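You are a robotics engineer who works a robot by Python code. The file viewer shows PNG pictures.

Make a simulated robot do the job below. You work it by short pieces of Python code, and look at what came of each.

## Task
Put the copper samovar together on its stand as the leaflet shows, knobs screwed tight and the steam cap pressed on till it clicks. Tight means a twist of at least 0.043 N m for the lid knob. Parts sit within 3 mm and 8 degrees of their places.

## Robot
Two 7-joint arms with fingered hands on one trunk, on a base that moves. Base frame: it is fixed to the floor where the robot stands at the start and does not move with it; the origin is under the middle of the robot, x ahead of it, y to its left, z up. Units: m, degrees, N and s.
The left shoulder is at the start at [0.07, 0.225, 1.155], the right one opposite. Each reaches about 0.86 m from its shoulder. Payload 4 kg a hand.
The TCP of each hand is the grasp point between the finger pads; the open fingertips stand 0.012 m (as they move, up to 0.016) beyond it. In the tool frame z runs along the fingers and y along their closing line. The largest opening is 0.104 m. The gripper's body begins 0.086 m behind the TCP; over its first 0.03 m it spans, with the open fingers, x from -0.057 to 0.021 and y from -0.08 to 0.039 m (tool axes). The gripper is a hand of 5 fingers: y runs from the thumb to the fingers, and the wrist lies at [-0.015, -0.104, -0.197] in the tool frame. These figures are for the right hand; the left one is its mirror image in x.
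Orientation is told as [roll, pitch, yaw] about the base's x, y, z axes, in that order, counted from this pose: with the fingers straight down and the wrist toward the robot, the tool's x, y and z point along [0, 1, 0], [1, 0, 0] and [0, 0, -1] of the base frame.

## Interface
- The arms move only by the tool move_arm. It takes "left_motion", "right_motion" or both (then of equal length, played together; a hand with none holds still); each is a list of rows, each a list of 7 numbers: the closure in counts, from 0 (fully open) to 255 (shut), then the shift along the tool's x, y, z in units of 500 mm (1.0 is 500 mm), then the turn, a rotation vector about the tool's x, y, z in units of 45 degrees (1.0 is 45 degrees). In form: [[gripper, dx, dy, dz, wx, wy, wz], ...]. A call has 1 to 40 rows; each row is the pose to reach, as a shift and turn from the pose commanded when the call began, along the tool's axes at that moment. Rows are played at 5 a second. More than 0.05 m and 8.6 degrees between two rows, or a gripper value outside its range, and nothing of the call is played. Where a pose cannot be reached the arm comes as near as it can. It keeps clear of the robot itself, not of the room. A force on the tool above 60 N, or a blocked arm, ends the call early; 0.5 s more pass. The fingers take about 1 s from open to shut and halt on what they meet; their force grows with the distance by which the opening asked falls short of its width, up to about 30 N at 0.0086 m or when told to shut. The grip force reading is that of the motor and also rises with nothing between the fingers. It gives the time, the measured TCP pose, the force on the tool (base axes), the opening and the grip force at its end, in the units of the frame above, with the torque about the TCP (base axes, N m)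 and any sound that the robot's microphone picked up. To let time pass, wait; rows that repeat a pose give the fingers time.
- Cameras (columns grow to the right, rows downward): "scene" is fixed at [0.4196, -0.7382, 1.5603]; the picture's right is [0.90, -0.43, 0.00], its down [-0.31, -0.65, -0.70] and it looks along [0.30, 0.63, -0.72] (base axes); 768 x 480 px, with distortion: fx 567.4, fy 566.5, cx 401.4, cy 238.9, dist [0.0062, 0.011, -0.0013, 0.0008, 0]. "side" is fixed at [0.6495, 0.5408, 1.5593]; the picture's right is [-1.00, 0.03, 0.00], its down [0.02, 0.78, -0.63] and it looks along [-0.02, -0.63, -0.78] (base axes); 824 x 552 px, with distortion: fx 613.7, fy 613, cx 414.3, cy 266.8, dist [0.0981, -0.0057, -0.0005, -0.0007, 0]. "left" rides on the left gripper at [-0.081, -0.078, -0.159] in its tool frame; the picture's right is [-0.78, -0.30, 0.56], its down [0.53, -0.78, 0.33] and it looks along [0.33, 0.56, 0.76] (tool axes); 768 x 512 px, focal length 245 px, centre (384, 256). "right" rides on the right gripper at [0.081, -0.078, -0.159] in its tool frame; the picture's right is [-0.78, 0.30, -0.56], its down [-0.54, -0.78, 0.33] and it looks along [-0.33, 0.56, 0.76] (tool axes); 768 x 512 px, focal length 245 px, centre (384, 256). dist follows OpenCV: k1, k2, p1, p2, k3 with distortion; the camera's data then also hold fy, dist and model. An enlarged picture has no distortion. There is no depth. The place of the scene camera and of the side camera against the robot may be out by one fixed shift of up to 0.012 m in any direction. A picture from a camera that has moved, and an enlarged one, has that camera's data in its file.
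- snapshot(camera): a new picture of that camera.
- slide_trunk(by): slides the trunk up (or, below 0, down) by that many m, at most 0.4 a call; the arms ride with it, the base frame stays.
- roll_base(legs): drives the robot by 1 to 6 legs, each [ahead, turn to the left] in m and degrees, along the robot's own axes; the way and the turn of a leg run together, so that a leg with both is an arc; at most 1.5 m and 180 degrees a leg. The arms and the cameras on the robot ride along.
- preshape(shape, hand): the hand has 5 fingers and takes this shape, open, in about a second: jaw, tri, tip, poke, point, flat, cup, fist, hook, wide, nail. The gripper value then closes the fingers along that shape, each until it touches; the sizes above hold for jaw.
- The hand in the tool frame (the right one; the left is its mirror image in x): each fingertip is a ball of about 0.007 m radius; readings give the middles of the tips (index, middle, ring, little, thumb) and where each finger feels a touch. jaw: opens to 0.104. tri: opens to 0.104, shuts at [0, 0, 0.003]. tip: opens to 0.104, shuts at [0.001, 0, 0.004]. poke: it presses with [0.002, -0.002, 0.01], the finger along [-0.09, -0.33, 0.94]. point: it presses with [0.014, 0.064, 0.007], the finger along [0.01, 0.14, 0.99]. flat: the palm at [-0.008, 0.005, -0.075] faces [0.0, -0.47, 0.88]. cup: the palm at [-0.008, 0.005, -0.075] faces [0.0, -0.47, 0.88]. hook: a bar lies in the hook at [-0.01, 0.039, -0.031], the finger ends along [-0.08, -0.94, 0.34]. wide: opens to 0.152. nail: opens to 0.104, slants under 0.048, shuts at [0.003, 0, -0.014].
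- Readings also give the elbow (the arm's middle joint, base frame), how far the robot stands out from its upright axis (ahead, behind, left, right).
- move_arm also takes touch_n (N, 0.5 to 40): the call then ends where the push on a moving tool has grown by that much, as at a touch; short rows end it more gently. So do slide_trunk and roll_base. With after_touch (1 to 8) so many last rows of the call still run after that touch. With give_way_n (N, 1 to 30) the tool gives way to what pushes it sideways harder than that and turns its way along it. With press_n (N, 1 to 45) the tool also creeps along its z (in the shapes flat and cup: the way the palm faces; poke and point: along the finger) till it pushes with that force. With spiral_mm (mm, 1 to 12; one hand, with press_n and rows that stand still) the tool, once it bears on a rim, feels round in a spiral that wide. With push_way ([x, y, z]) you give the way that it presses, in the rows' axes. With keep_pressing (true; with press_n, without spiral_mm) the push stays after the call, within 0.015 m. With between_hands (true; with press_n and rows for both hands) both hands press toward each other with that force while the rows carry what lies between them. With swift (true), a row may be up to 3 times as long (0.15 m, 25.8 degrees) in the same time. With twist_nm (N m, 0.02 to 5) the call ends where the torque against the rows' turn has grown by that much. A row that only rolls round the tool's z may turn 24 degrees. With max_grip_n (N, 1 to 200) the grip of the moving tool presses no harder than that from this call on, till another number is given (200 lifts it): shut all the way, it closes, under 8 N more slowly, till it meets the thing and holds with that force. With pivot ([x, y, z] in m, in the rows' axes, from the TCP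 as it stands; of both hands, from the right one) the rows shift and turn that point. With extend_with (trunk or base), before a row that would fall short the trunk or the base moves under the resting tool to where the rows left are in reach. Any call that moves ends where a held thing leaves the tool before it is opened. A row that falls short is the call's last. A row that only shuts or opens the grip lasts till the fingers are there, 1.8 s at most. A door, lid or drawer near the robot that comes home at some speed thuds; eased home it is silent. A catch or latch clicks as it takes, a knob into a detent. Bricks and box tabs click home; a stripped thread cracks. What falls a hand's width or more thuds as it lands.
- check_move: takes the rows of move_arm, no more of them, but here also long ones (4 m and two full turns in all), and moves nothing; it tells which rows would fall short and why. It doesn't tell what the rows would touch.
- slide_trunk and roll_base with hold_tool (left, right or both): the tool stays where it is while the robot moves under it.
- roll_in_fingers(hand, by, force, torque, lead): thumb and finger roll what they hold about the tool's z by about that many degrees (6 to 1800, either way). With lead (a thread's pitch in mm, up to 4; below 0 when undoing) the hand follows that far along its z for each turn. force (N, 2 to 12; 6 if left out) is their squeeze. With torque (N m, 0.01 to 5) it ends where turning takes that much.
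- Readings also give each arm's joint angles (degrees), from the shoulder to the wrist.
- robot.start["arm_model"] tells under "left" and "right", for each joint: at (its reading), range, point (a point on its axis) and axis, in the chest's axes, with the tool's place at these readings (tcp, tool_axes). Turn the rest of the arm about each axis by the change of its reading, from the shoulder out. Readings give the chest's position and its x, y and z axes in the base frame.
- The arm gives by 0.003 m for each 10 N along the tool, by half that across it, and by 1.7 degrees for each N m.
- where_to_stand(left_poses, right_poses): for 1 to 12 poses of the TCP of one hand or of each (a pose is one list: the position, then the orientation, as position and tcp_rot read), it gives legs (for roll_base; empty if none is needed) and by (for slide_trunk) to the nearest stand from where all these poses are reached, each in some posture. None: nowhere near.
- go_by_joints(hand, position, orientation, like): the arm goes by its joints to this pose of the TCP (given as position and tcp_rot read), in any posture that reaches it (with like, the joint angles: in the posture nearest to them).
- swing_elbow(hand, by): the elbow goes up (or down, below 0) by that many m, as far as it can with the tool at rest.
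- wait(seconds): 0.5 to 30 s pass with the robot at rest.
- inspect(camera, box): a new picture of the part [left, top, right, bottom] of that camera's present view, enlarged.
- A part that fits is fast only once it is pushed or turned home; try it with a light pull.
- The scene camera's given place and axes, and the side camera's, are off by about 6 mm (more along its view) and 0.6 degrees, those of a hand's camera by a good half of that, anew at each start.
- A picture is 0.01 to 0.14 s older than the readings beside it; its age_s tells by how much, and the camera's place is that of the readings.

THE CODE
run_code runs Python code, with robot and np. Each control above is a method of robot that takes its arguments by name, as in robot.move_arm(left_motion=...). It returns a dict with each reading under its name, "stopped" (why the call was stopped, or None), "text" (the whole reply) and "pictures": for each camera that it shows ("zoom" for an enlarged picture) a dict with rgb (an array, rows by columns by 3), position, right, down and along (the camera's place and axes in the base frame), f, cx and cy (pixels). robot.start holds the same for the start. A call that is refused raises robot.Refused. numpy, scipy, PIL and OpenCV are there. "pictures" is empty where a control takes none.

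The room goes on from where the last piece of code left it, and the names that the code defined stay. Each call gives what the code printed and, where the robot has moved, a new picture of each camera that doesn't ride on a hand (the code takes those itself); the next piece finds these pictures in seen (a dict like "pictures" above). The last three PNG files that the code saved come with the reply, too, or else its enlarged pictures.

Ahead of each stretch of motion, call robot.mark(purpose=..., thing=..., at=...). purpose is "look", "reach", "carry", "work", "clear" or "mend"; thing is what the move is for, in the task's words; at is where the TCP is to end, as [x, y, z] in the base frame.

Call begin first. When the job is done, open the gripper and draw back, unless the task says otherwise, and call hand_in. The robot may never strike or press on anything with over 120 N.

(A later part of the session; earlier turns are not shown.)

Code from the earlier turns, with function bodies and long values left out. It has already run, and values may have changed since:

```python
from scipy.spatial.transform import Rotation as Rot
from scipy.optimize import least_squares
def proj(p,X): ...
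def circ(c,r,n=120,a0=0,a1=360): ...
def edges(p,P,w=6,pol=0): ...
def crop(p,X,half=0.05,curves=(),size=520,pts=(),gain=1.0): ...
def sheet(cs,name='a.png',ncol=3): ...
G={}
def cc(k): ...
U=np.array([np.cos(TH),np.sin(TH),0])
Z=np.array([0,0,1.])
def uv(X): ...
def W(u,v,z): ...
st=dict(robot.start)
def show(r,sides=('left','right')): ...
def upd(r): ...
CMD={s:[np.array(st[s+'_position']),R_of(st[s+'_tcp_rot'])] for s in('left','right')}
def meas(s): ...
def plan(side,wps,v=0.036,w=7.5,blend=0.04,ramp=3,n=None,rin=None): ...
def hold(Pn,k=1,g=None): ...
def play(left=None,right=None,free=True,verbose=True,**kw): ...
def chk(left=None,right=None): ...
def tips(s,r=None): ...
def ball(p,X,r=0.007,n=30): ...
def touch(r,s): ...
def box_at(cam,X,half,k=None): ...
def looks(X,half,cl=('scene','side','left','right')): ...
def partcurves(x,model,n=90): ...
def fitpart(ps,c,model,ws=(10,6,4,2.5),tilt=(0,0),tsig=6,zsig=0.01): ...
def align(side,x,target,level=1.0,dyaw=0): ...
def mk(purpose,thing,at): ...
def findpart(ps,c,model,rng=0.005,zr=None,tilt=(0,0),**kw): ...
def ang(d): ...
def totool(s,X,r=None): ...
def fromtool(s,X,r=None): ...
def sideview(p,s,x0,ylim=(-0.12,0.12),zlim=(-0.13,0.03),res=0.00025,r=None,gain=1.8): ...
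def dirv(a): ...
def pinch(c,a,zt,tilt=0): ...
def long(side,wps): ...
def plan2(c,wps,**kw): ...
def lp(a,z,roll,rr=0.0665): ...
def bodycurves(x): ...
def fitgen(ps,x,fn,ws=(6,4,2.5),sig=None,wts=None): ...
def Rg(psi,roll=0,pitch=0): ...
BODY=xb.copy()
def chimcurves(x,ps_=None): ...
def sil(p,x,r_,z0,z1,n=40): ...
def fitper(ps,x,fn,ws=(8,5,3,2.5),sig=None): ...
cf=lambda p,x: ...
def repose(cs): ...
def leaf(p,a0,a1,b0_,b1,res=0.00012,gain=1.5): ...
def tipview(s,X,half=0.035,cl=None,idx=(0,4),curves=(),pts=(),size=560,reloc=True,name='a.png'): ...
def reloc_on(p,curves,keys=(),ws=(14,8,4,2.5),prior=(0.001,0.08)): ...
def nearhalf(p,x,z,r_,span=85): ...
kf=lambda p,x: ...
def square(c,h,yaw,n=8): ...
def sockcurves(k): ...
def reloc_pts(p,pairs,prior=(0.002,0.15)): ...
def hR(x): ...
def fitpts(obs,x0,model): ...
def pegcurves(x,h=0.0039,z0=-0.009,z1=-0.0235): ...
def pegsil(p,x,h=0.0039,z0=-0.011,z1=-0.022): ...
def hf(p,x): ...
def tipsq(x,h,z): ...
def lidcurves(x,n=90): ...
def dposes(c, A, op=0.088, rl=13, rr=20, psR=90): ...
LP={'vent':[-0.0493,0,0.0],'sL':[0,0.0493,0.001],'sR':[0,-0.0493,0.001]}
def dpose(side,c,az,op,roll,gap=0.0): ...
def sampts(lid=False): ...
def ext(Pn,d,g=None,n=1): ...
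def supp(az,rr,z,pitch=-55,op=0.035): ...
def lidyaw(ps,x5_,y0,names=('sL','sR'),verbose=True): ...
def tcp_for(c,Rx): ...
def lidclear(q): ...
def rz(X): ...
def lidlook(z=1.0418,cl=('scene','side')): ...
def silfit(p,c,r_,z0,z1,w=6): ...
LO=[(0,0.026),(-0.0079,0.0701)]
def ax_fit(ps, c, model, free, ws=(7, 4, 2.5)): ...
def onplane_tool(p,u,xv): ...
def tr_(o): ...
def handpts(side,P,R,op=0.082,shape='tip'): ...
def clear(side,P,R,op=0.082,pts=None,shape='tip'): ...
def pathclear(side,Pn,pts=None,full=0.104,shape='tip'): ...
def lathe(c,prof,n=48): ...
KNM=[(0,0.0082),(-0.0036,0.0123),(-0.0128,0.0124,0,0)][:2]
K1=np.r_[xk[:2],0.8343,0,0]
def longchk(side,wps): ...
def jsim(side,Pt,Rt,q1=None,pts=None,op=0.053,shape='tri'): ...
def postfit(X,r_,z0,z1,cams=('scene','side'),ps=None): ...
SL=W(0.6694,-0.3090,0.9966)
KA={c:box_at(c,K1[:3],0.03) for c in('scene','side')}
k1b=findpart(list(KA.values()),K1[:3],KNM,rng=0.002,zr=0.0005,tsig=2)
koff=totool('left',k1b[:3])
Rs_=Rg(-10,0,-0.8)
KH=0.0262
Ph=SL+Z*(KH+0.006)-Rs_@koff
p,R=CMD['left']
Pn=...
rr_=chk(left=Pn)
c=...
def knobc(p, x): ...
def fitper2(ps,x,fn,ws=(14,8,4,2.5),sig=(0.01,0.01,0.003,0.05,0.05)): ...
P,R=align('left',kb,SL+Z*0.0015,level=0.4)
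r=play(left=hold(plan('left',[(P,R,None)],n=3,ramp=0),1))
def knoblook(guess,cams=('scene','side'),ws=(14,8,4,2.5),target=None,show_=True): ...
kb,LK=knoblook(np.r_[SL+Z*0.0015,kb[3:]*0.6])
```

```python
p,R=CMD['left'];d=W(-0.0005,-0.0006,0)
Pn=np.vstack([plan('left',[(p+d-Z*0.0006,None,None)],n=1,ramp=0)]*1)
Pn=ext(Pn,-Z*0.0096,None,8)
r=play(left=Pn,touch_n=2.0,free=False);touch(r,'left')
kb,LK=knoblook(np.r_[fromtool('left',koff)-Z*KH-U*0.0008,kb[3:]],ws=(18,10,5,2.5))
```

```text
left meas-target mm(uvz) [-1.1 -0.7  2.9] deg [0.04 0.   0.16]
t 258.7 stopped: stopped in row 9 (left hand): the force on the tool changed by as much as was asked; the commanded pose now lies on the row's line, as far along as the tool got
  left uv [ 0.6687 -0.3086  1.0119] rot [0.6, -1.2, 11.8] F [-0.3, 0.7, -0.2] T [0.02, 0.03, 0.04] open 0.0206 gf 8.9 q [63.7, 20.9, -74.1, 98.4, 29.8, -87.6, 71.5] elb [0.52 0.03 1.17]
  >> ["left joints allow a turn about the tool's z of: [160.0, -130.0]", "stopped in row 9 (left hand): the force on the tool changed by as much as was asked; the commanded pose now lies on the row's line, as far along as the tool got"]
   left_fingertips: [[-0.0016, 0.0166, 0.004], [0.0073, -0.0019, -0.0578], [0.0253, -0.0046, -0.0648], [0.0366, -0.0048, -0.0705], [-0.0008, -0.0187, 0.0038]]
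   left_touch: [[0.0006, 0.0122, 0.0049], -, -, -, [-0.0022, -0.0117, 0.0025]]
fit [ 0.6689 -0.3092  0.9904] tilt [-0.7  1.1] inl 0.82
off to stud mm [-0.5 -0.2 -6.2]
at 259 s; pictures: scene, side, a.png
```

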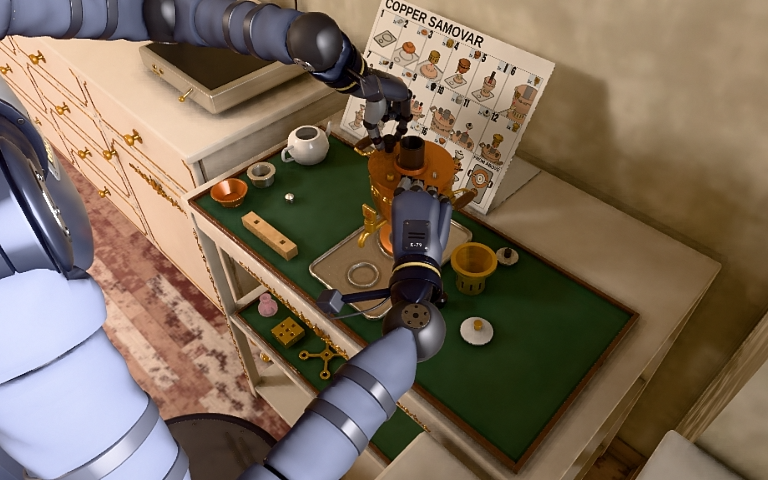

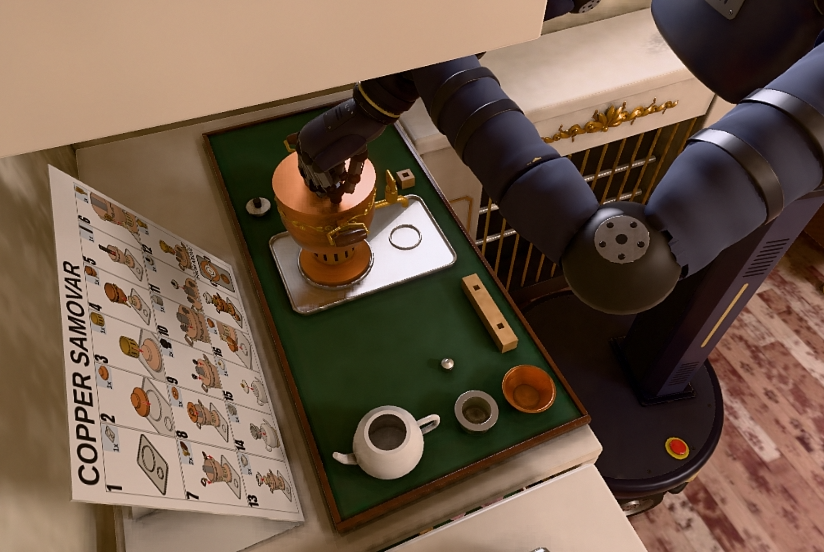

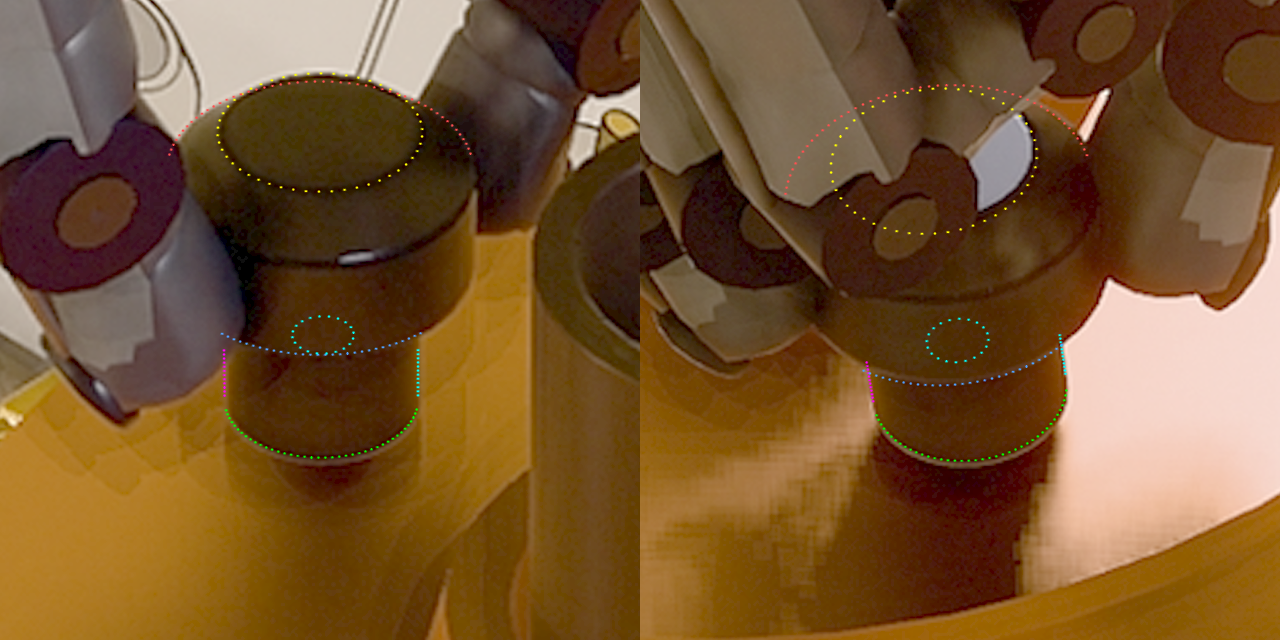

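```python
mk('work','lid knob',meas('left')[0]-Z*0.003)
r=upd(robot.roll_in_fingers(hand='left',by=540,force=7,torque=0.07,lead=1.0));print(r['text'])
CMD['left']=list(meas('left'))
kb,LK=knoblook(kb-np.r_[0,0,0.001,0,0],ws=(14,8,4,2.5))
```

```text
t: 287.0
left_position: [0.7361, -0.0385, 1.0117]
left_tcp_rot: [0.6, -1.2, 11.8]
left_force: [-0.5, -0.8, 0.2]
left_torque: [0.01, -0.02, 0.01]
left_opening: 0.0304
left_gripper_force: 0.0
left_shape: tip
left_fingertips: [[-0.0008, 0.0208, 0.0042], [0.0086, -0.003, -0.0507], [0.0252, -0.0057, -0.0593], [0.0366, -0.0068, -0.0651], [0.0, -0.022, 0.0031]]
left_joint angles: [63.6, 20.9, -74.2, 98.4, 29.7, -87.5, 71.6]
left_elbow: [0.4662, 0.217, 1.1645]
right_position: [0.6963, -0.1966, 1.0175]
right_tcp_rot: [0.4, -60.1, 61.1]
right_force: [0.5, 0.5, -0.1]
right_torque: [0.0, 0.02, -0.04]
right_opening: 0.0362
right_gripper_force: 0.1
right_shape: tip
right_fingertips: [[0.0004, 0.0236, 0.0039], [-0.009, -0.0039, -0.0473], [-0.0245, -0.0066, -0.0555], [-0.0375, -0.0088, -0.0618], [-0.0001, -0.0263, 0.0031]]
right_joint angles: [-1.3, 31.2, -13.0, 104.6, 126.2, -32.6, -92.5]
right_elbow: [0.3233, -0.5402, 1.016]
trunk travel left (down, up): [-0.797, 0.143]
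robot x, y, heading: [0.1753, -0.168, 10.4]
stands out: [0.622, 0.27, 0.392, 0.467]
chest position: [0.1747, -0.1685, 1.3027]
chest axes: [[0.9843, 0.1766, -0.0002], [-0.1766, 0.9843, 0.0001], [0.0002, -0.0001, 1.0]]
fingers rolled: 540.0
strokes: 14
fit [ 0.6702 -0.3077  0.9886] tilt [0.  0.4] inl 0.82
off to stud mm [ 0.8  1.3 -8. ]
at 287 s; pictures: scene, side, a.png
```

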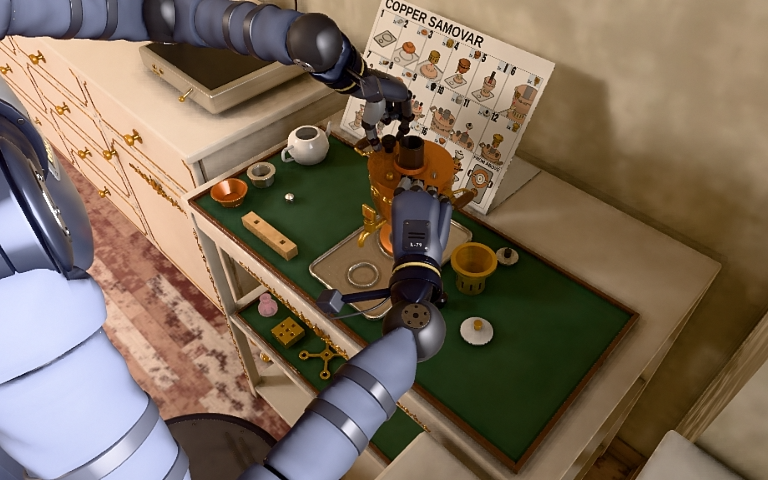

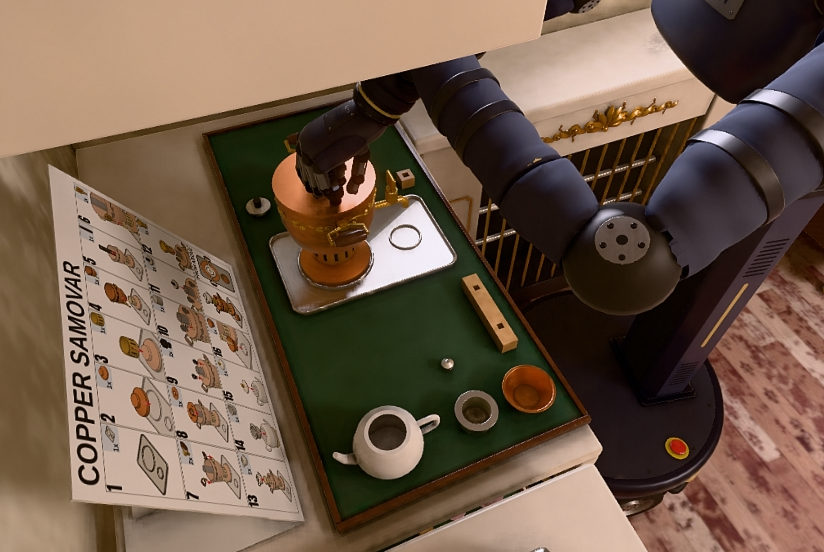

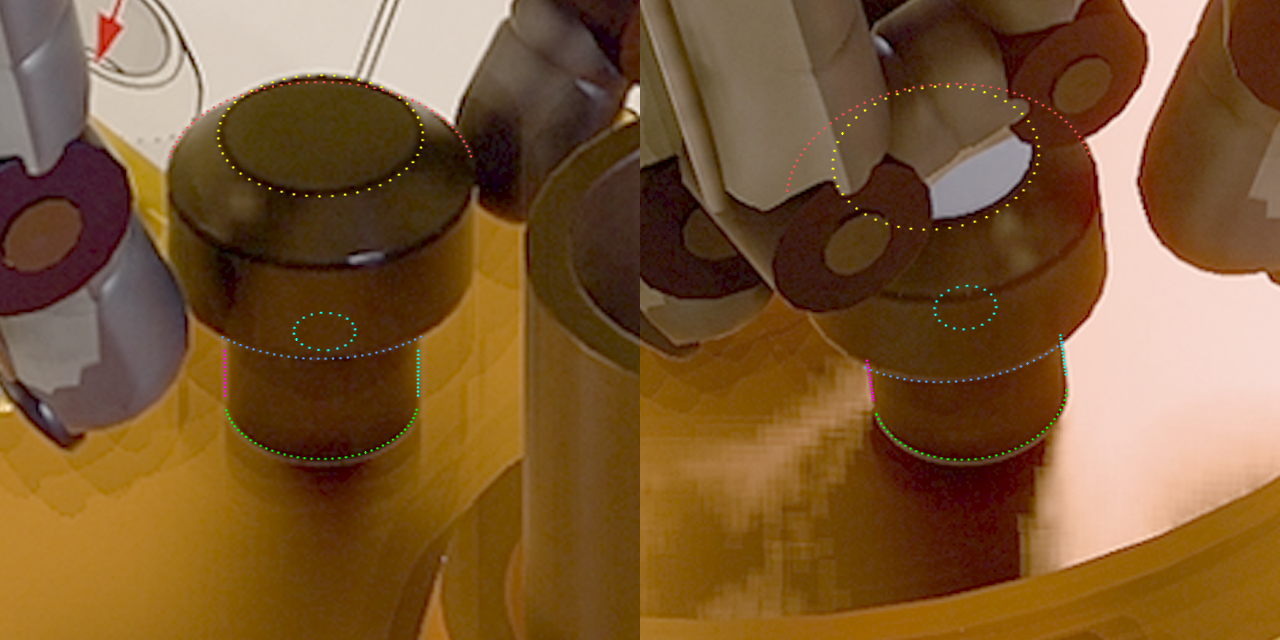

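```python
def checkall(show_=True,cams=('scene','side')):
    c=W(0.6704,-0.3583,0.9955);LK=looks(c,0.08,cams);ps=list(LK.values())
    print('lid',end=' ');L=findpart(ps,c,LO,rng=0.003,zr=0.001,tsig=10)
    pf=[box_at(k,np.array(G['foot_rim'][:3]),0.065) for k in cams]
    print('foot',end=' ');F=findpart(pf,np.array(G['foot_rim'][:3]),[(0,0.055)],rng=0.002,zr=0.0005,tsig=1,zsig=0.0005)
    if show_:
        pb=[box_at(k,W(0.65,-0.358,0.93),0.12) for k in cams]
        sheet([crop(p,W(0.65,-0.358,0.93),0.125,bodycurves(BODY)+partcurves(L,LO)+partcurves(F,[(0,0.055)]),size=760,gain=1.7) for p in pb],'a.png',2)
    return L,F
L,F=checkall();print(uv(G['foot_rim'][:3]))
```

```text
lid fit uvz [ 0.6701 -0.3568  0.9956] tilt about u,v deg [0.1 0.2] inl 0.79 281
foot fit uvz [ 0.6704 -0.3583  0.8234] tilt about u,v deg [0.15 0.11] inl 0.7 138
[ 0.6707 -0.3585  0.8233]
at 287 s; pictures: a.png
```

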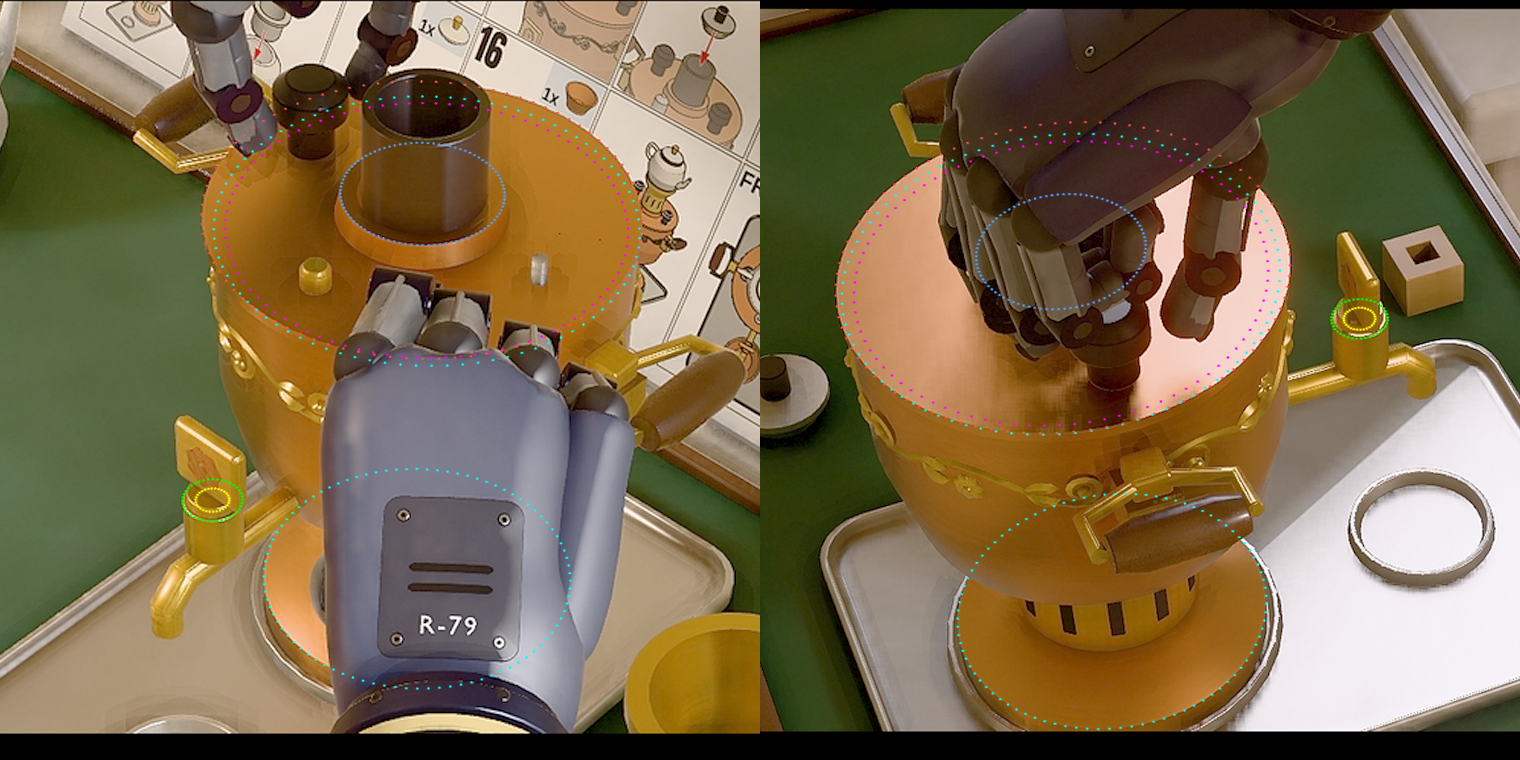

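```python
r=upd(robot.roll_in_fingers(hand='left',by=540,force=8,torque=0.07,lead=1.25))
print([l for l in r['text'].split('\n') if not l.startswith(('right_','trunk','robot x','stands','chest'))])
CMD['left']=list(meas('left'))
kb,LK=knoblook(kb-np.r_[0,0,0.0008,0,0],ws=(14,8,4,2.5))
```

```text
['t: 309.8', 'left_position: [0.7353, -0.0398, 1.0084]', 'left_tcp_rot: [0.6, -1.2, 11.5]', 'left_force: [-0.5, -2.4, 0.7]', 'left_mean force: [-0.07, 0.14, 0.04]', 'left_torque: [0.0, 0.01, -0.06]', 'left_opening: 0.032', 'left_gripper_force: 0.0', 'left_shape: tip', 'left_fingertips: [[-0.0062, 0.0188, 0.0033], [0.0094, -0.0026, -0.0508], [0.0249, -0.0068, -0.0597], [0.0353, -0.0067, -0.0657], [0.0051, -0.0208, 0.0034]]', 'left_touch: [[-0.0019, 0.0191, 0.0023], -, -, -, -]', 'left_joint angles: [63.4, 21.0, -74.3, 98.3, 29.6, -87.0, 71.4]', 'left_elbow: [0.465, 0.2144, 1.1675]', 'fingers rolled: 550.0', 'strokes: 10']
fit [ 0.6686 -0.3066  0.987 ] tilt [2.1 5.5] inl 0.58
off to stud mm [-0.8  2.4 -9.6]
at 310 s; pictures: scene, side, a.png
```

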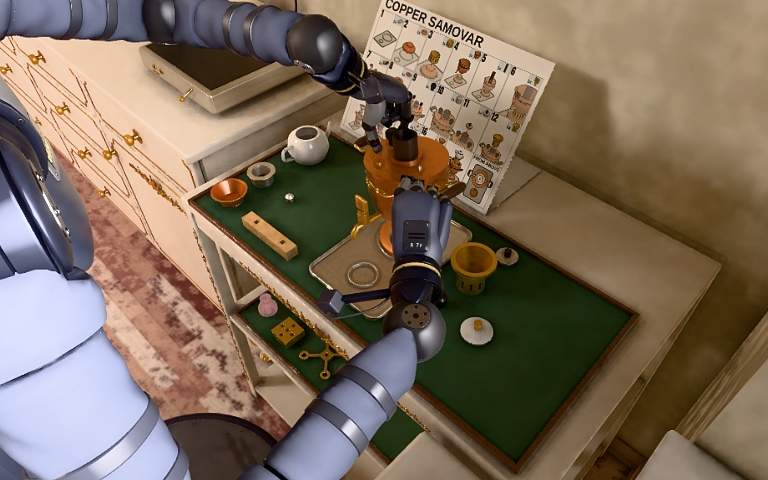

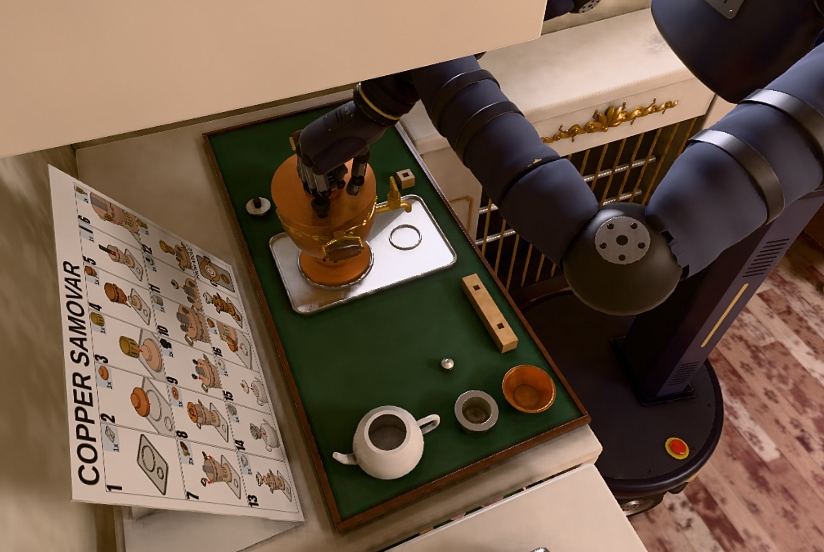

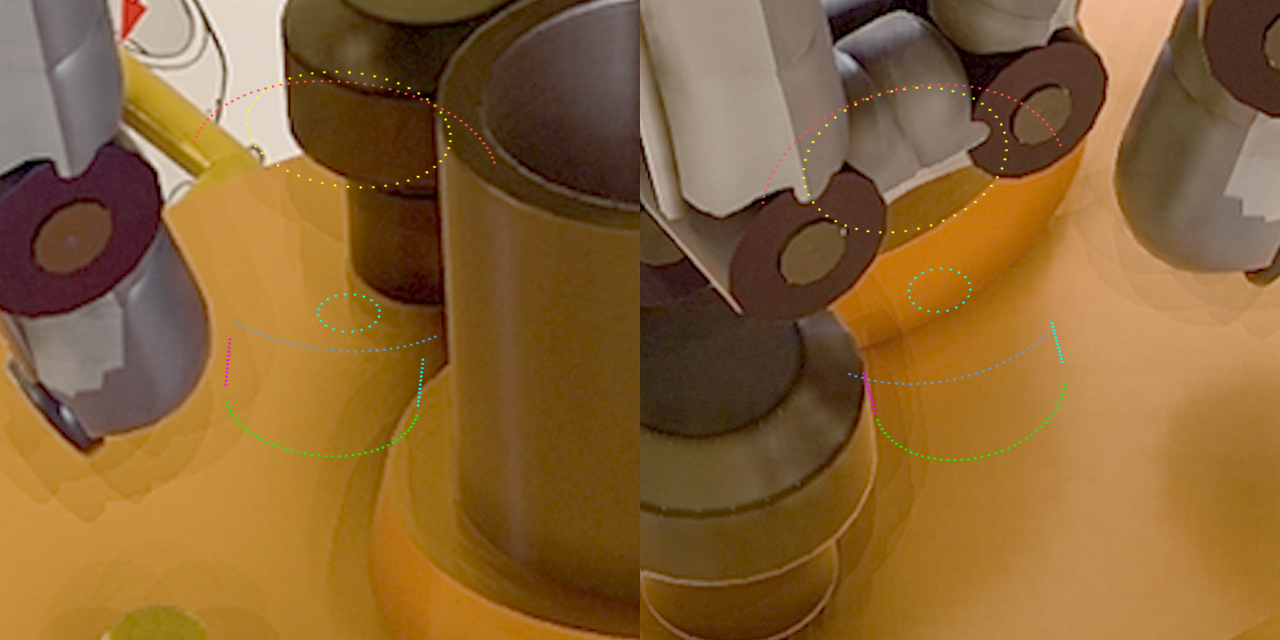

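```python
print(r['text'])
c=W(0.665,-0.35,0.93)
LK=looks(c,0.135,('scene','side','left','right'))
sheet([crop(p,c,0.135,bodycurves(BODY)+[cc('foot_rim')],size=800,gain=1.7) for p in LK.values()],'a.png',2)
```

```text
t: 309.8
left_position: [0.7353, -0.0398, 1.0084]
left_tcp_rot: [0.6, -1.2, 11.5]
left_force: [-0.5, -2.4, 0.7]
left_mean force: [-0.07, 0.14, 0.04]
left_torque: [0.0, 0.01, -0.06]
left_opening: 0.032
left_gripper_force: 0.0
left_shape: tip
left_fingertips: [[-0.0062, 0.0188, 0.0033], [0.0094, -0.0026, -0.0508], [0.0249, -0.0068, -0.0597], [0.0353, -0.0067, -0.0657], [0.0051, -0.0208, 0.0034]]
left_touch: [[-0.0019, 0.0191, 0.0023], -, -, -, -]
left_joint angles: [63.4, 21.0, -74.3, 98.3, 29.6, -87.0, 71.4]
left_elbow: [0.465, 0.2144, 1.1675]
right_position: [0.6961, -0.197, 1.0176]
right_tcp_rot: [0.4, -60.2, 61.1]
right_force: [0.2, -0.6, 0.2]
right_mean force: [-0.03, 0.05, -0.21]
right_torque: [-0.03, 0.02, -0.01]
right_opening: 0.0362
right_gripper_force: 0.2
right_shape: tip
right_fingertips: [[0.0004, 0.0236, 0.0039], [-0.009, -0.0039, -0.0473], [-0.0245, -0.0066, -0.0555], [-0.0375, -0.0088, -0.0618], [-0.0001, -0.0263, 0.0031]]
right_joint angles: [-1.3, 31.2, -13.0, 104.6, 126.2, -32.6, -92.5]
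right_elbow: [0.3233, -0.5402, 1.016]
trunk travel left (down, up): [-0.797, 0.143]
robot x, y, heading: [0.1753, -0.168, 10.4]
stands out: [0.622, 0.27, 0.392, 0.467]
chest position: [0.1745, -0.1689, 1.3026]
chest axes: [[0.9843, 0.1764, 0.0001], [-0.1764, 0.9843, 0.0005], [0.0, -0.0005, 1.0]]
fingers rolled: 550.0
strokes: 10
at 310 s; pictures: a.png
```

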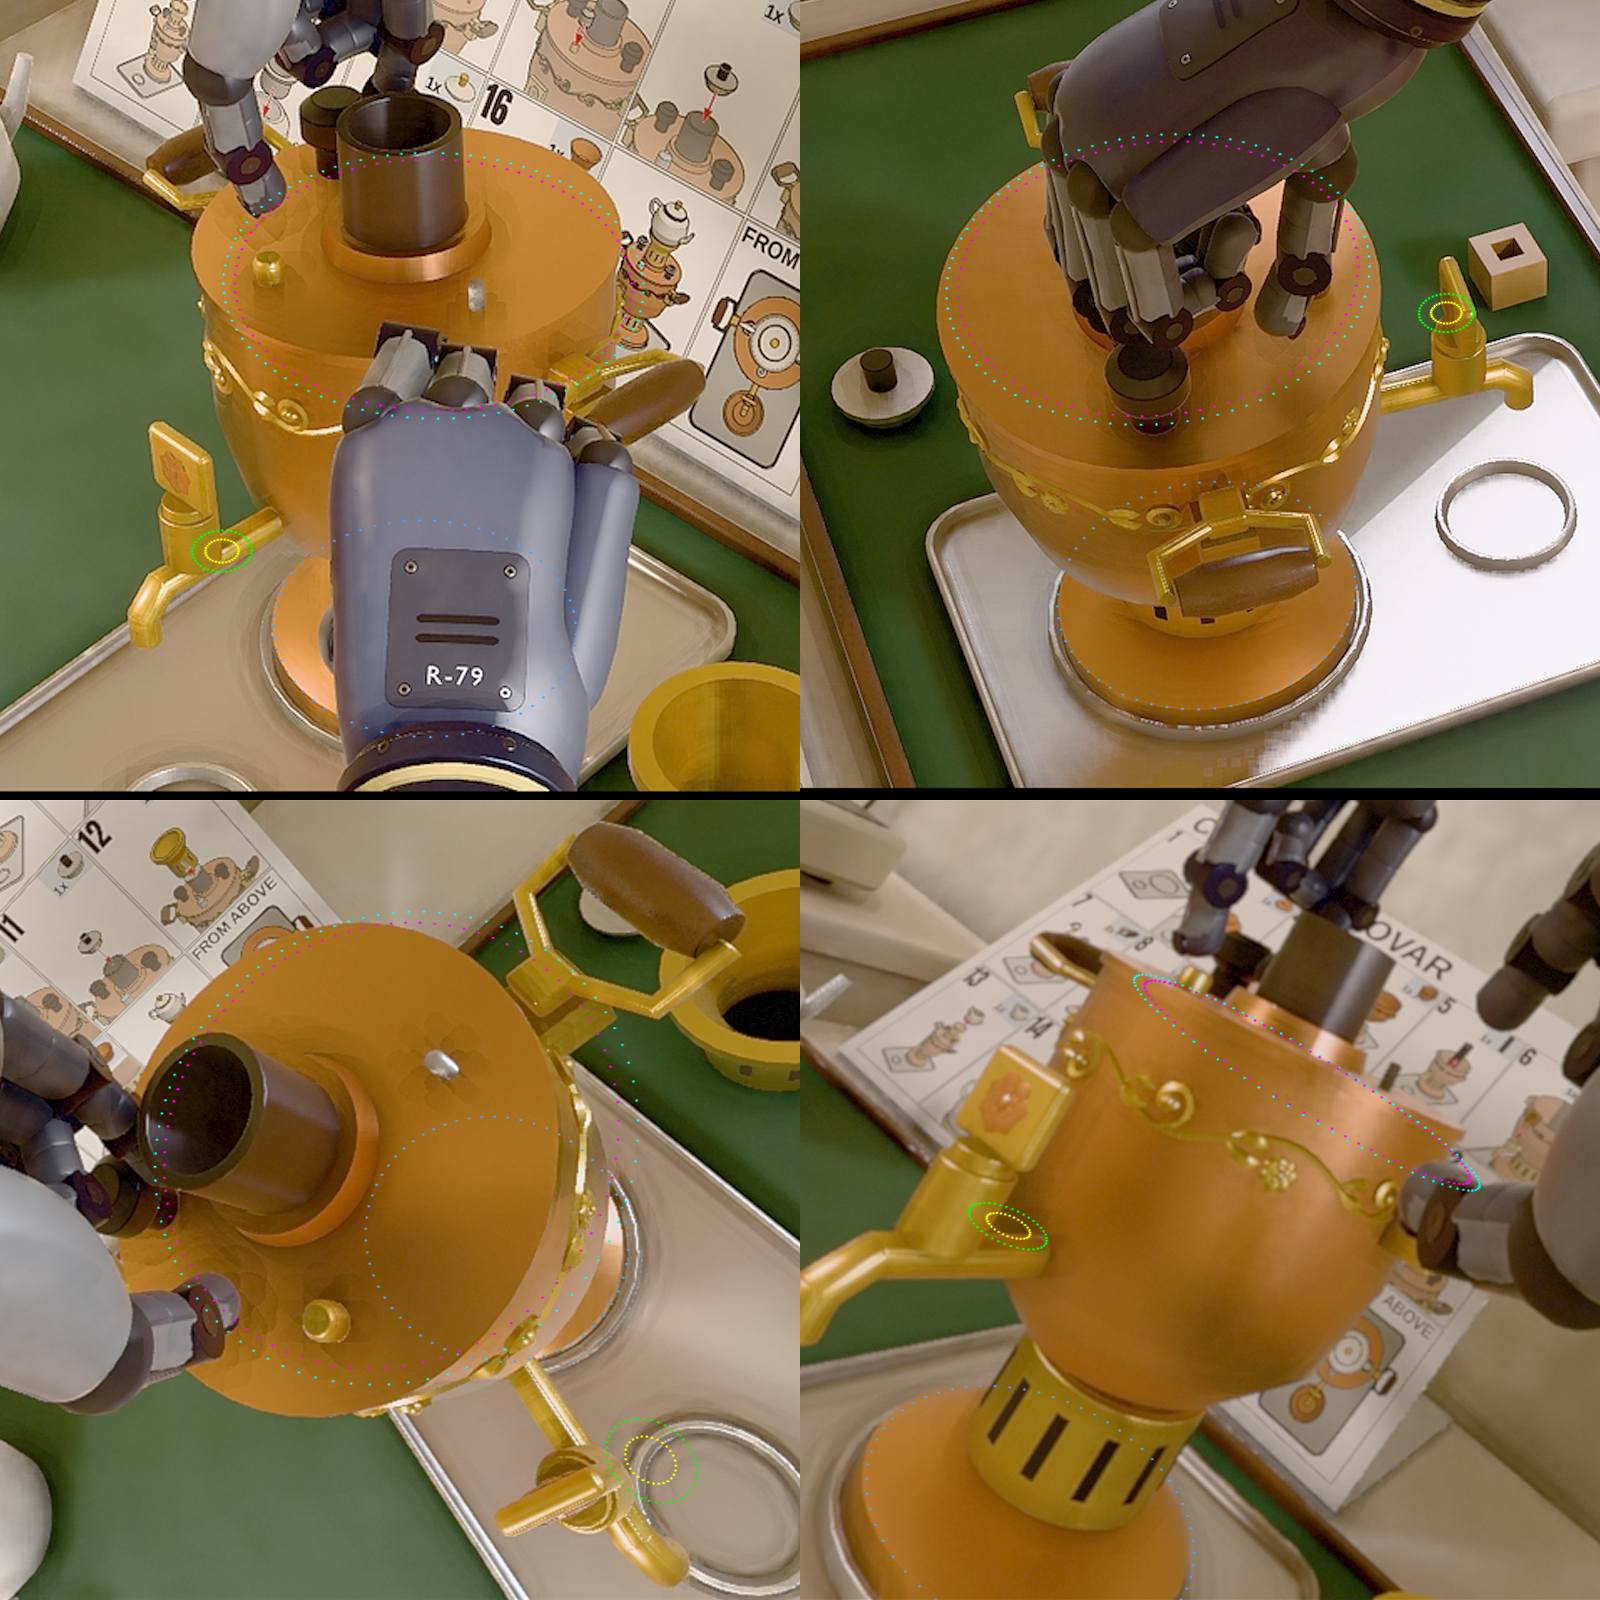

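```python
c=W(0.672,-0.347,0.997);LK=looks(c,0.085,('scene','side','left','right'))
t0=(-np.radians(5.5))*U
Lt=findpart([LK['scene'],LK['side']],c,LO,rng=0.006,zr=0.004,tilt=tuple(t0[:2]),tsig=20,ws=(14,8,5,3))
Lt=fitpart([LK['scene'],LK['side']],Lt[:3],LO,ws=(8,5,3),tilt=Lt[3:5],tsig=20)
cs=[]
x=np.r_[Lt[:5],np.radians(-22)]
pts=[x[:3]+hR(x)@np.array(v_) for v_ in LP.values()]
kx=np.r_[x[:3]+hR(x)@np.array([0,0.0493,-0.0079]),Lt[3:5]]
print('knob',uv(kx[:3]).round(4),'tips',np.array([uv(t) for t in tips('left')[[0,4]]]).round(4))
T=tips('left')[[0,4]]
sheet([crop(p,c,0.085,partcurves(Lt,LO)+[np.vstack(knobc(p,kx)),np.vstack([ball(p,t) for t in T])],size=800,gain=1.9,pts=pts) for p in LK.values()],'a.png',2)
```

```text
fit uvz [ 0.6751 -0.3417  0.9982] tilt about u,v deg [-6.12  2.08] inl 0.8 285
fit uvz [ 0.6751 -0.3417  0.9981] tilt about u,v deg [-6.1   2.08] inl 0.81 284
knob [ 0.6932 -0.2971  0.9848] tips [[ 0.686  -0.3183  1.0054]
 [ 0.649  -0.3001  1.0046]]
at 310 s; pictures: a.png
```

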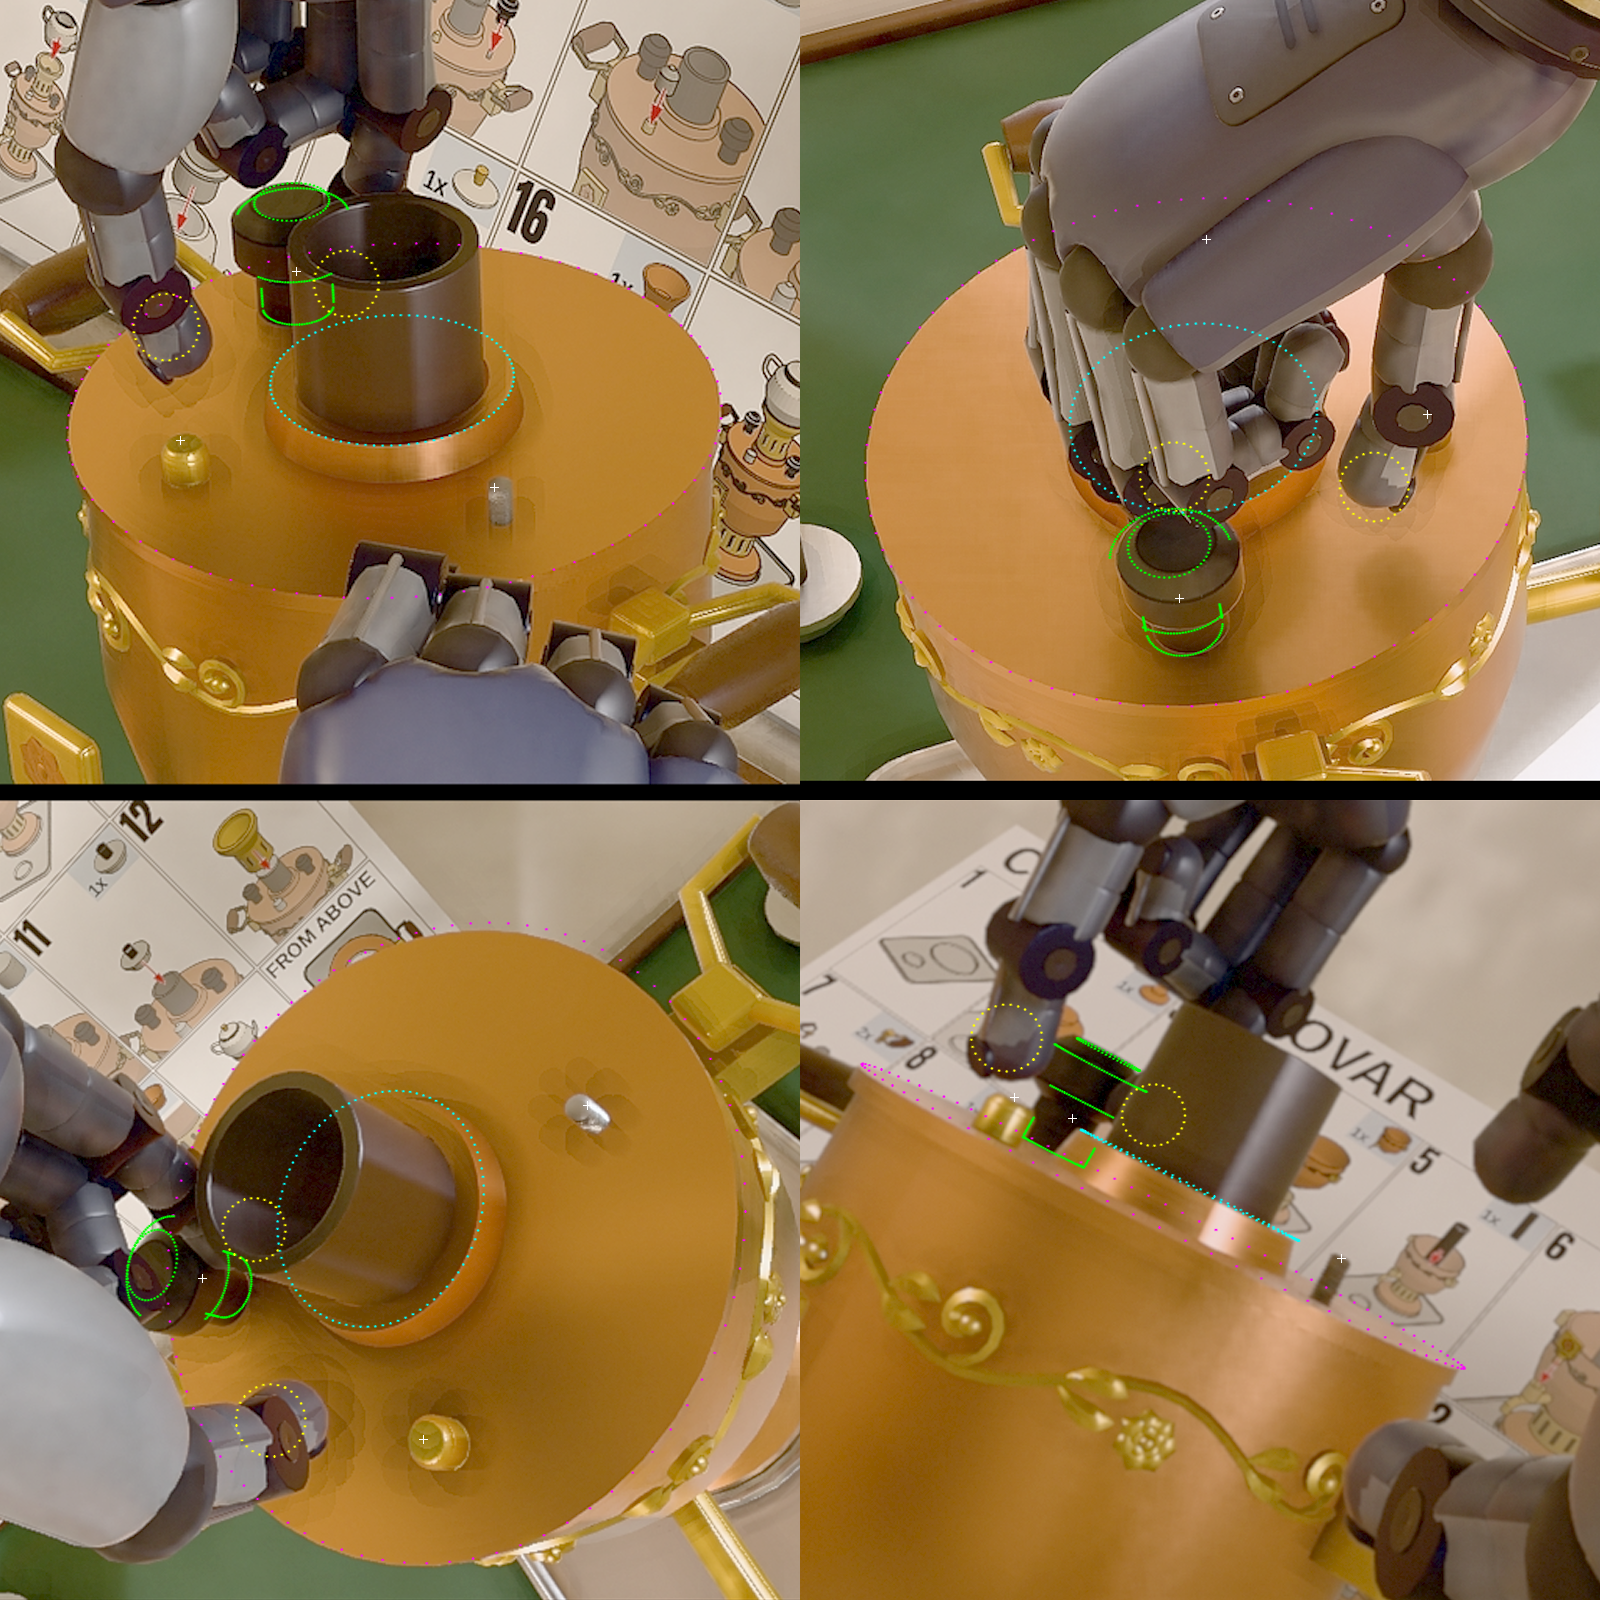

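```python
import inspect as _i
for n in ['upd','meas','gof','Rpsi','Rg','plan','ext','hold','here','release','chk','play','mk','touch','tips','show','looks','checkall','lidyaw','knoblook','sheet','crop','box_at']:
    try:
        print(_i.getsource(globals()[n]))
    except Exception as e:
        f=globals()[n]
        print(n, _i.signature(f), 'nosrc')
```

```text
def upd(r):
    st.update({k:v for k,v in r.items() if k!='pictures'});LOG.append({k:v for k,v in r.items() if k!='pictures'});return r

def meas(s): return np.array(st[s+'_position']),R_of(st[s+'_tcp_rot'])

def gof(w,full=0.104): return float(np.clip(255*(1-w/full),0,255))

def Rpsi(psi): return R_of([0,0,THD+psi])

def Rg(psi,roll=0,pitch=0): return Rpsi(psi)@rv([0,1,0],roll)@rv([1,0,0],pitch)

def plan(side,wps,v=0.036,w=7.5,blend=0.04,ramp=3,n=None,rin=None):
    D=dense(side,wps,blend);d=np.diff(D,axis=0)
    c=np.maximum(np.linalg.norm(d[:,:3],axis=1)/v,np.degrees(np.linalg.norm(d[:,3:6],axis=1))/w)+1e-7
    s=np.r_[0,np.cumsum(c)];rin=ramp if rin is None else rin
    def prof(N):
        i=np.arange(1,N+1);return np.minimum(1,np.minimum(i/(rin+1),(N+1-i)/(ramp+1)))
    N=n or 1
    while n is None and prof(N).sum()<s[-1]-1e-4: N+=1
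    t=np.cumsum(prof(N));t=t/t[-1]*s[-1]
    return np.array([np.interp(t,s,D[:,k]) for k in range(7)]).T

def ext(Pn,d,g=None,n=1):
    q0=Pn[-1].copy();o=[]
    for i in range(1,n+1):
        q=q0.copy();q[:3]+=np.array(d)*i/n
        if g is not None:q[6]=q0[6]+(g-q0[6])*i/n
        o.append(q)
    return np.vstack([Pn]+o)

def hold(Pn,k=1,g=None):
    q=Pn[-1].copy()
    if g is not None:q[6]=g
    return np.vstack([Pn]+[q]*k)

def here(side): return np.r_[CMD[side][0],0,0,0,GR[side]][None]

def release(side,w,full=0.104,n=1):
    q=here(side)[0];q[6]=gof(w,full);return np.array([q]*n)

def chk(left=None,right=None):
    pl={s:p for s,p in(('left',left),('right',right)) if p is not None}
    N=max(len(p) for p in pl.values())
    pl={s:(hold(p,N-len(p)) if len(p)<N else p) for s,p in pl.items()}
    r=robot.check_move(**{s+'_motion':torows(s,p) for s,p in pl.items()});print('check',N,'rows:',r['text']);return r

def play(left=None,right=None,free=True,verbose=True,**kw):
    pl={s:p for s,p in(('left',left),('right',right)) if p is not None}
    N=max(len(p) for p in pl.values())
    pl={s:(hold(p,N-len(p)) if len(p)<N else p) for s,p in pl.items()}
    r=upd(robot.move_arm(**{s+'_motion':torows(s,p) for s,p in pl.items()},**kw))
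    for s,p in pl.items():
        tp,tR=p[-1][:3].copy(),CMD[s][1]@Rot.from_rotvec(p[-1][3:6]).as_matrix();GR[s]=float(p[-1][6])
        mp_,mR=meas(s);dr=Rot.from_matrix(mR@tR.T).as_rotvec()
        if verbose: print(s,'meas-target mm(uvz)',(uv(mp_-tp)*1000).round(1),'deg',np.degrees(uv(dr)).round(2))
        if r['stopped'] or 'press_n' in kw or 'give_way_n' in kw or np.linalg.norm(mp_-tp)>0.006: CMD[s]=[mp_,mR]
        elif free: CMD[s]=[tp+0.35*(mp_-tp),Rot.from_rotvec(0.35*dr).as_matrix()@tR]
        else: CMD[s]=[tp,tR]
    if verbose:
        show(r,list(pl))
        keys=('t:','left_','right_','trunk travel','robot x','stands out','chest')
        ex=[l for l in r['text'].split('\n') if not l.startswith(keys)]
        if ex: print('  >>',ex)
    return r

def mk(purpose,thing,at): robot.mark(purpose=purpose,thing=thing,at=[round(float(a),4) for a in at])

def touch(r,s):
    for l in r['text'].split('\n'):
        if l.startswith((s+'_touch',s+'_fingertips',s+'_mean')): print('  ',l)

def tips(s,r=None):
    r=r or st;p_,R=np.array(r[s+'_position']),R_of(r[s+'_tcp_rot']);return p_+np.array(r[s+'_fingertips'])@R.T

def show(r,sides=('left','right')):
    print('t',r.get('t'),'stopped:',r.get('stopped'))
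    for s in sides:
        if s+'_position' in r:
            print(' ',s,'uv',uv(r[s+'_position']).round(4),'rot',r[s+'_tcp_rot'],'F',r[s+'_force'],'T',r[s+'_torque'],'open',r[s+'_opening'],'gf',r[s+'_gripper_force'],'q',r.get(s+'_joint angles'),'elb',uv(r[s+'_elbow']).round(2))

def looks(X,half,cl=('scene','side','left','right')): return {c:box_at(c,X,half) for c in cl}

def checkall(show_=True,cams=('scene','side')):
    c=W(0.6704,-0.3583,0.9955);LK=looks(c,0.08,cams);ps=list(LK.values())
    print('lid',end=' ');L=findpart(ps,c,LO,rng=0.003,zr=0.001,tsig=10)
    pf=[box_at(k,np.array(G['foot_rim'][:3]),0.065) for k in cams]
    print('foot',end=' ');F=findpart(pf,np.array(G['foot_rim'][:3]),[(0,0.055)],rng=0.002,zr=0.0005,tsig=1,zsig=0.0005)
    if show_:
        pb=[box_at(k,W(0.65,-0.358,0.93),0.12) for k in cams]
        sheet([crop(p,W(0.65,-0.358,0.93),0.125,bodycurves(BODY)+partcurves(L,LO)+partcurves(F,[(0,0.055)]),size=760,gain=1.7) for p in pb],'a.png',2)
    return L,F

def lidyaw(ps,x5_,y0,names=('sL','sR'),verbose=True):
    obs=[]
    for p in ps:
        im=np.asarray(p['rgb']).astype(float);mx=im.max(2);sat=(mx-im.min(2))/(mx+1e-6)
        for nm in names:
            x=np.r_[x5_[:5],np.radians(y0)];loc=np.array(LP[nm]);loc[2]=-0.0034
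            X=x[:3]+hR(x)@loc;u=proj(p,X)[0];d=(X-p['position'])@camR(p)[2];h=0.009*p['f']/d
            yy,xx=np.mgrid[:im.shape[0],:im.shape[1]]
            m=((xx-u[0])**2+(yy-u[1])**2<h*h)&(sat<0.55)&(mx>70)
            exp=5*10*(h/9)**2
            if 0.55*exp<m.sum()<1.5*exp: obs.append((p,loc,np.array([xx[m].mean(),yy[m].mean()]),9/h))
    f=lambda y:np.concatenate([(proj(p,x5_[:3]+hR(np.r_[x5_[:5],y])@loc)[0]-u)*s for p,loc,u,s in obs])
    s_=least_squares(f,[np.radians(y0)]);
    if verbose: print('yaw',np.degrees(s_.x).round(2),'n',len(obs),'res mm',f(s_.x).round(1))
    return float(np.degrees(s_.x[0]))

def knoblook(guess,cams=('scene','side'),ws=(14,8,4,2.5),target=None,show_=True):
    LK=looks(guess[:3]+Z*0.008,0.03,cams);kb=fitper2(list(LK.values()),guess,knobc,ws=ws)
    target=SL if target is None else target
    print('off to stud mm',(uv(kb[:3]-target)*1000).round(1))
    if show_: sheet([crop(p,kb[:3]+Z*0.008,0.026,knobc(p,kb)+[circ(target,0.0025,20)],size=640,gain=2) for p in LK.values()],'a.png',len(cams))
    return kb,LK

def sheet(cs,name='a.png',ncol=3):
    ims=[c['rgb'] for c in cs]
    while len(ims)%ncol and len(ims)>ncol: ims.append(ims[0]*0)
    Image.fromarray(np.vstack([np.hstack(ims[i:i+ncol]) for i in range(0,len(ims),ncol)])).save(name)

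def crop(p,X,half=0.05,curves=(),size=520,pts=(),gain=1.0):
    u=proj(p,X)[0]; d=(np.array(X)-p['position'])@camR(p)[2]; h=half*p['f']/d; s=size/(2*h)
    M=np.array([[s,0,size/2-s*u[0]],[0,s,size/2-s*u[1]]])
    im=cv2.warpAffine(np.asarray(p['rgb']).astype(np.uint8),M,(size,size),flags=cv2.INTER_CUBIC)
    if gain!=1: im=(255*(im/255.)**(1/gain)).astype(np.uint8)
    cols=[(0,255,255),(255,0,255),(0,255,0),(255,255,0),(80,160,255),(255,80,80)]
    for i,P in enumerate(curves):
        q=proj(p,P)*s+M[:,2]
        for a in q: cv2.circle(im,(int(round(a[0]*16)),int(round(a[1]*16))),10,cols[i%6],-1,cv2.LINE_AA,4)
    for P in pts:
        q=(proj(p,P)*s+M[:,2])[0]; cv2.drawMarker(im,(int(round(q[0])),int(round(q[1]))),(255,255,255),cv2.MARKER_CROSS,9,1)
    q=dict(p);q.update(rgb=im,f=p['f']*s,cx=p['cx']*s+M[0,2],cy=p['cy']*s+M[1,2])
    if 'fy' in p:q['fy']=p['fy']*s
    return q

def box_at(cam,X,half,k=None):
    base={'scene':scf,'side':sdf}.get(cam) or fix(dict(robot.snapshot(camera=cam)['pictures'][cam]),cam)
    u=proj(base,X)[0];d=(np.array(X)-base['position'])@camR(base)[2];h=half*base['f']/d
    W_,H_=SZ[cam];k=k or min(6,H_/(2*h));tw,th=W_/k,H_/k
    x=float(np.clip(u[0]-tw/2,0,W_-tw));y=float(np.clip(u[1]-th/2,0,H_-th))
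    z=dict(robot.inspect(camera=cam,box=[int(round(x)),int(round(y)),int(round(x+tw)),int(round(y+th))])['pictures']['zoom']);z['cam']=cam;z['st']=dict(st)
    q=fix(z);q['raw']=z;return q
at 310 s; pictures: none, as the robot has not moved
```

```python
X=W(0.67,-0.345,0.96)
LK=looks(X,0.13)
sheet([crop(p,X,0.14,size=700,gain=1.7) for p in LK.values()],'a.png',2)
X=W(0.675,-0.31,1.0)
LK2=looks(X,0.05)
sheet([crop(p,X,0.055,size=700,gain=1.7) for p in LK2.values()],'b.png',2)
print(uv(tips('left')).round(4)); show(st)
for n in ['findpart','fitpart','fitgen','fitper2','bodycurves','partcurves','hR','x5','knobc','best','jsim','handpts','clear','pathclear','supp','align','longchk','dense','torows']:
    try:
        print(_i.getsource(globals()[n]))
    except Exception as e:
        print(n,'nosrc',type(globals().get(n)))
```

```text
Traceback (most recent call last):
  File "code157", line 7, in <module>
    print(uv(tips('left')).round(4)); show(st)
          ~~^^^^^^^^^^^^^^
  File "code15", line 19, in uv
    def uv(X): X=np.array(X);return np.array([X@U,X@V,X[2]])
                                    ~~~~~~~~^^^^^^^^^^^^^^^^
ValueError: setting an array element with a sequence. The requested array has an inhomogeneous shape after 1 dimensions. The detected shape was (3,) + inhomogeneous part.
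at 310 s; pictures: a.png, b.png
```

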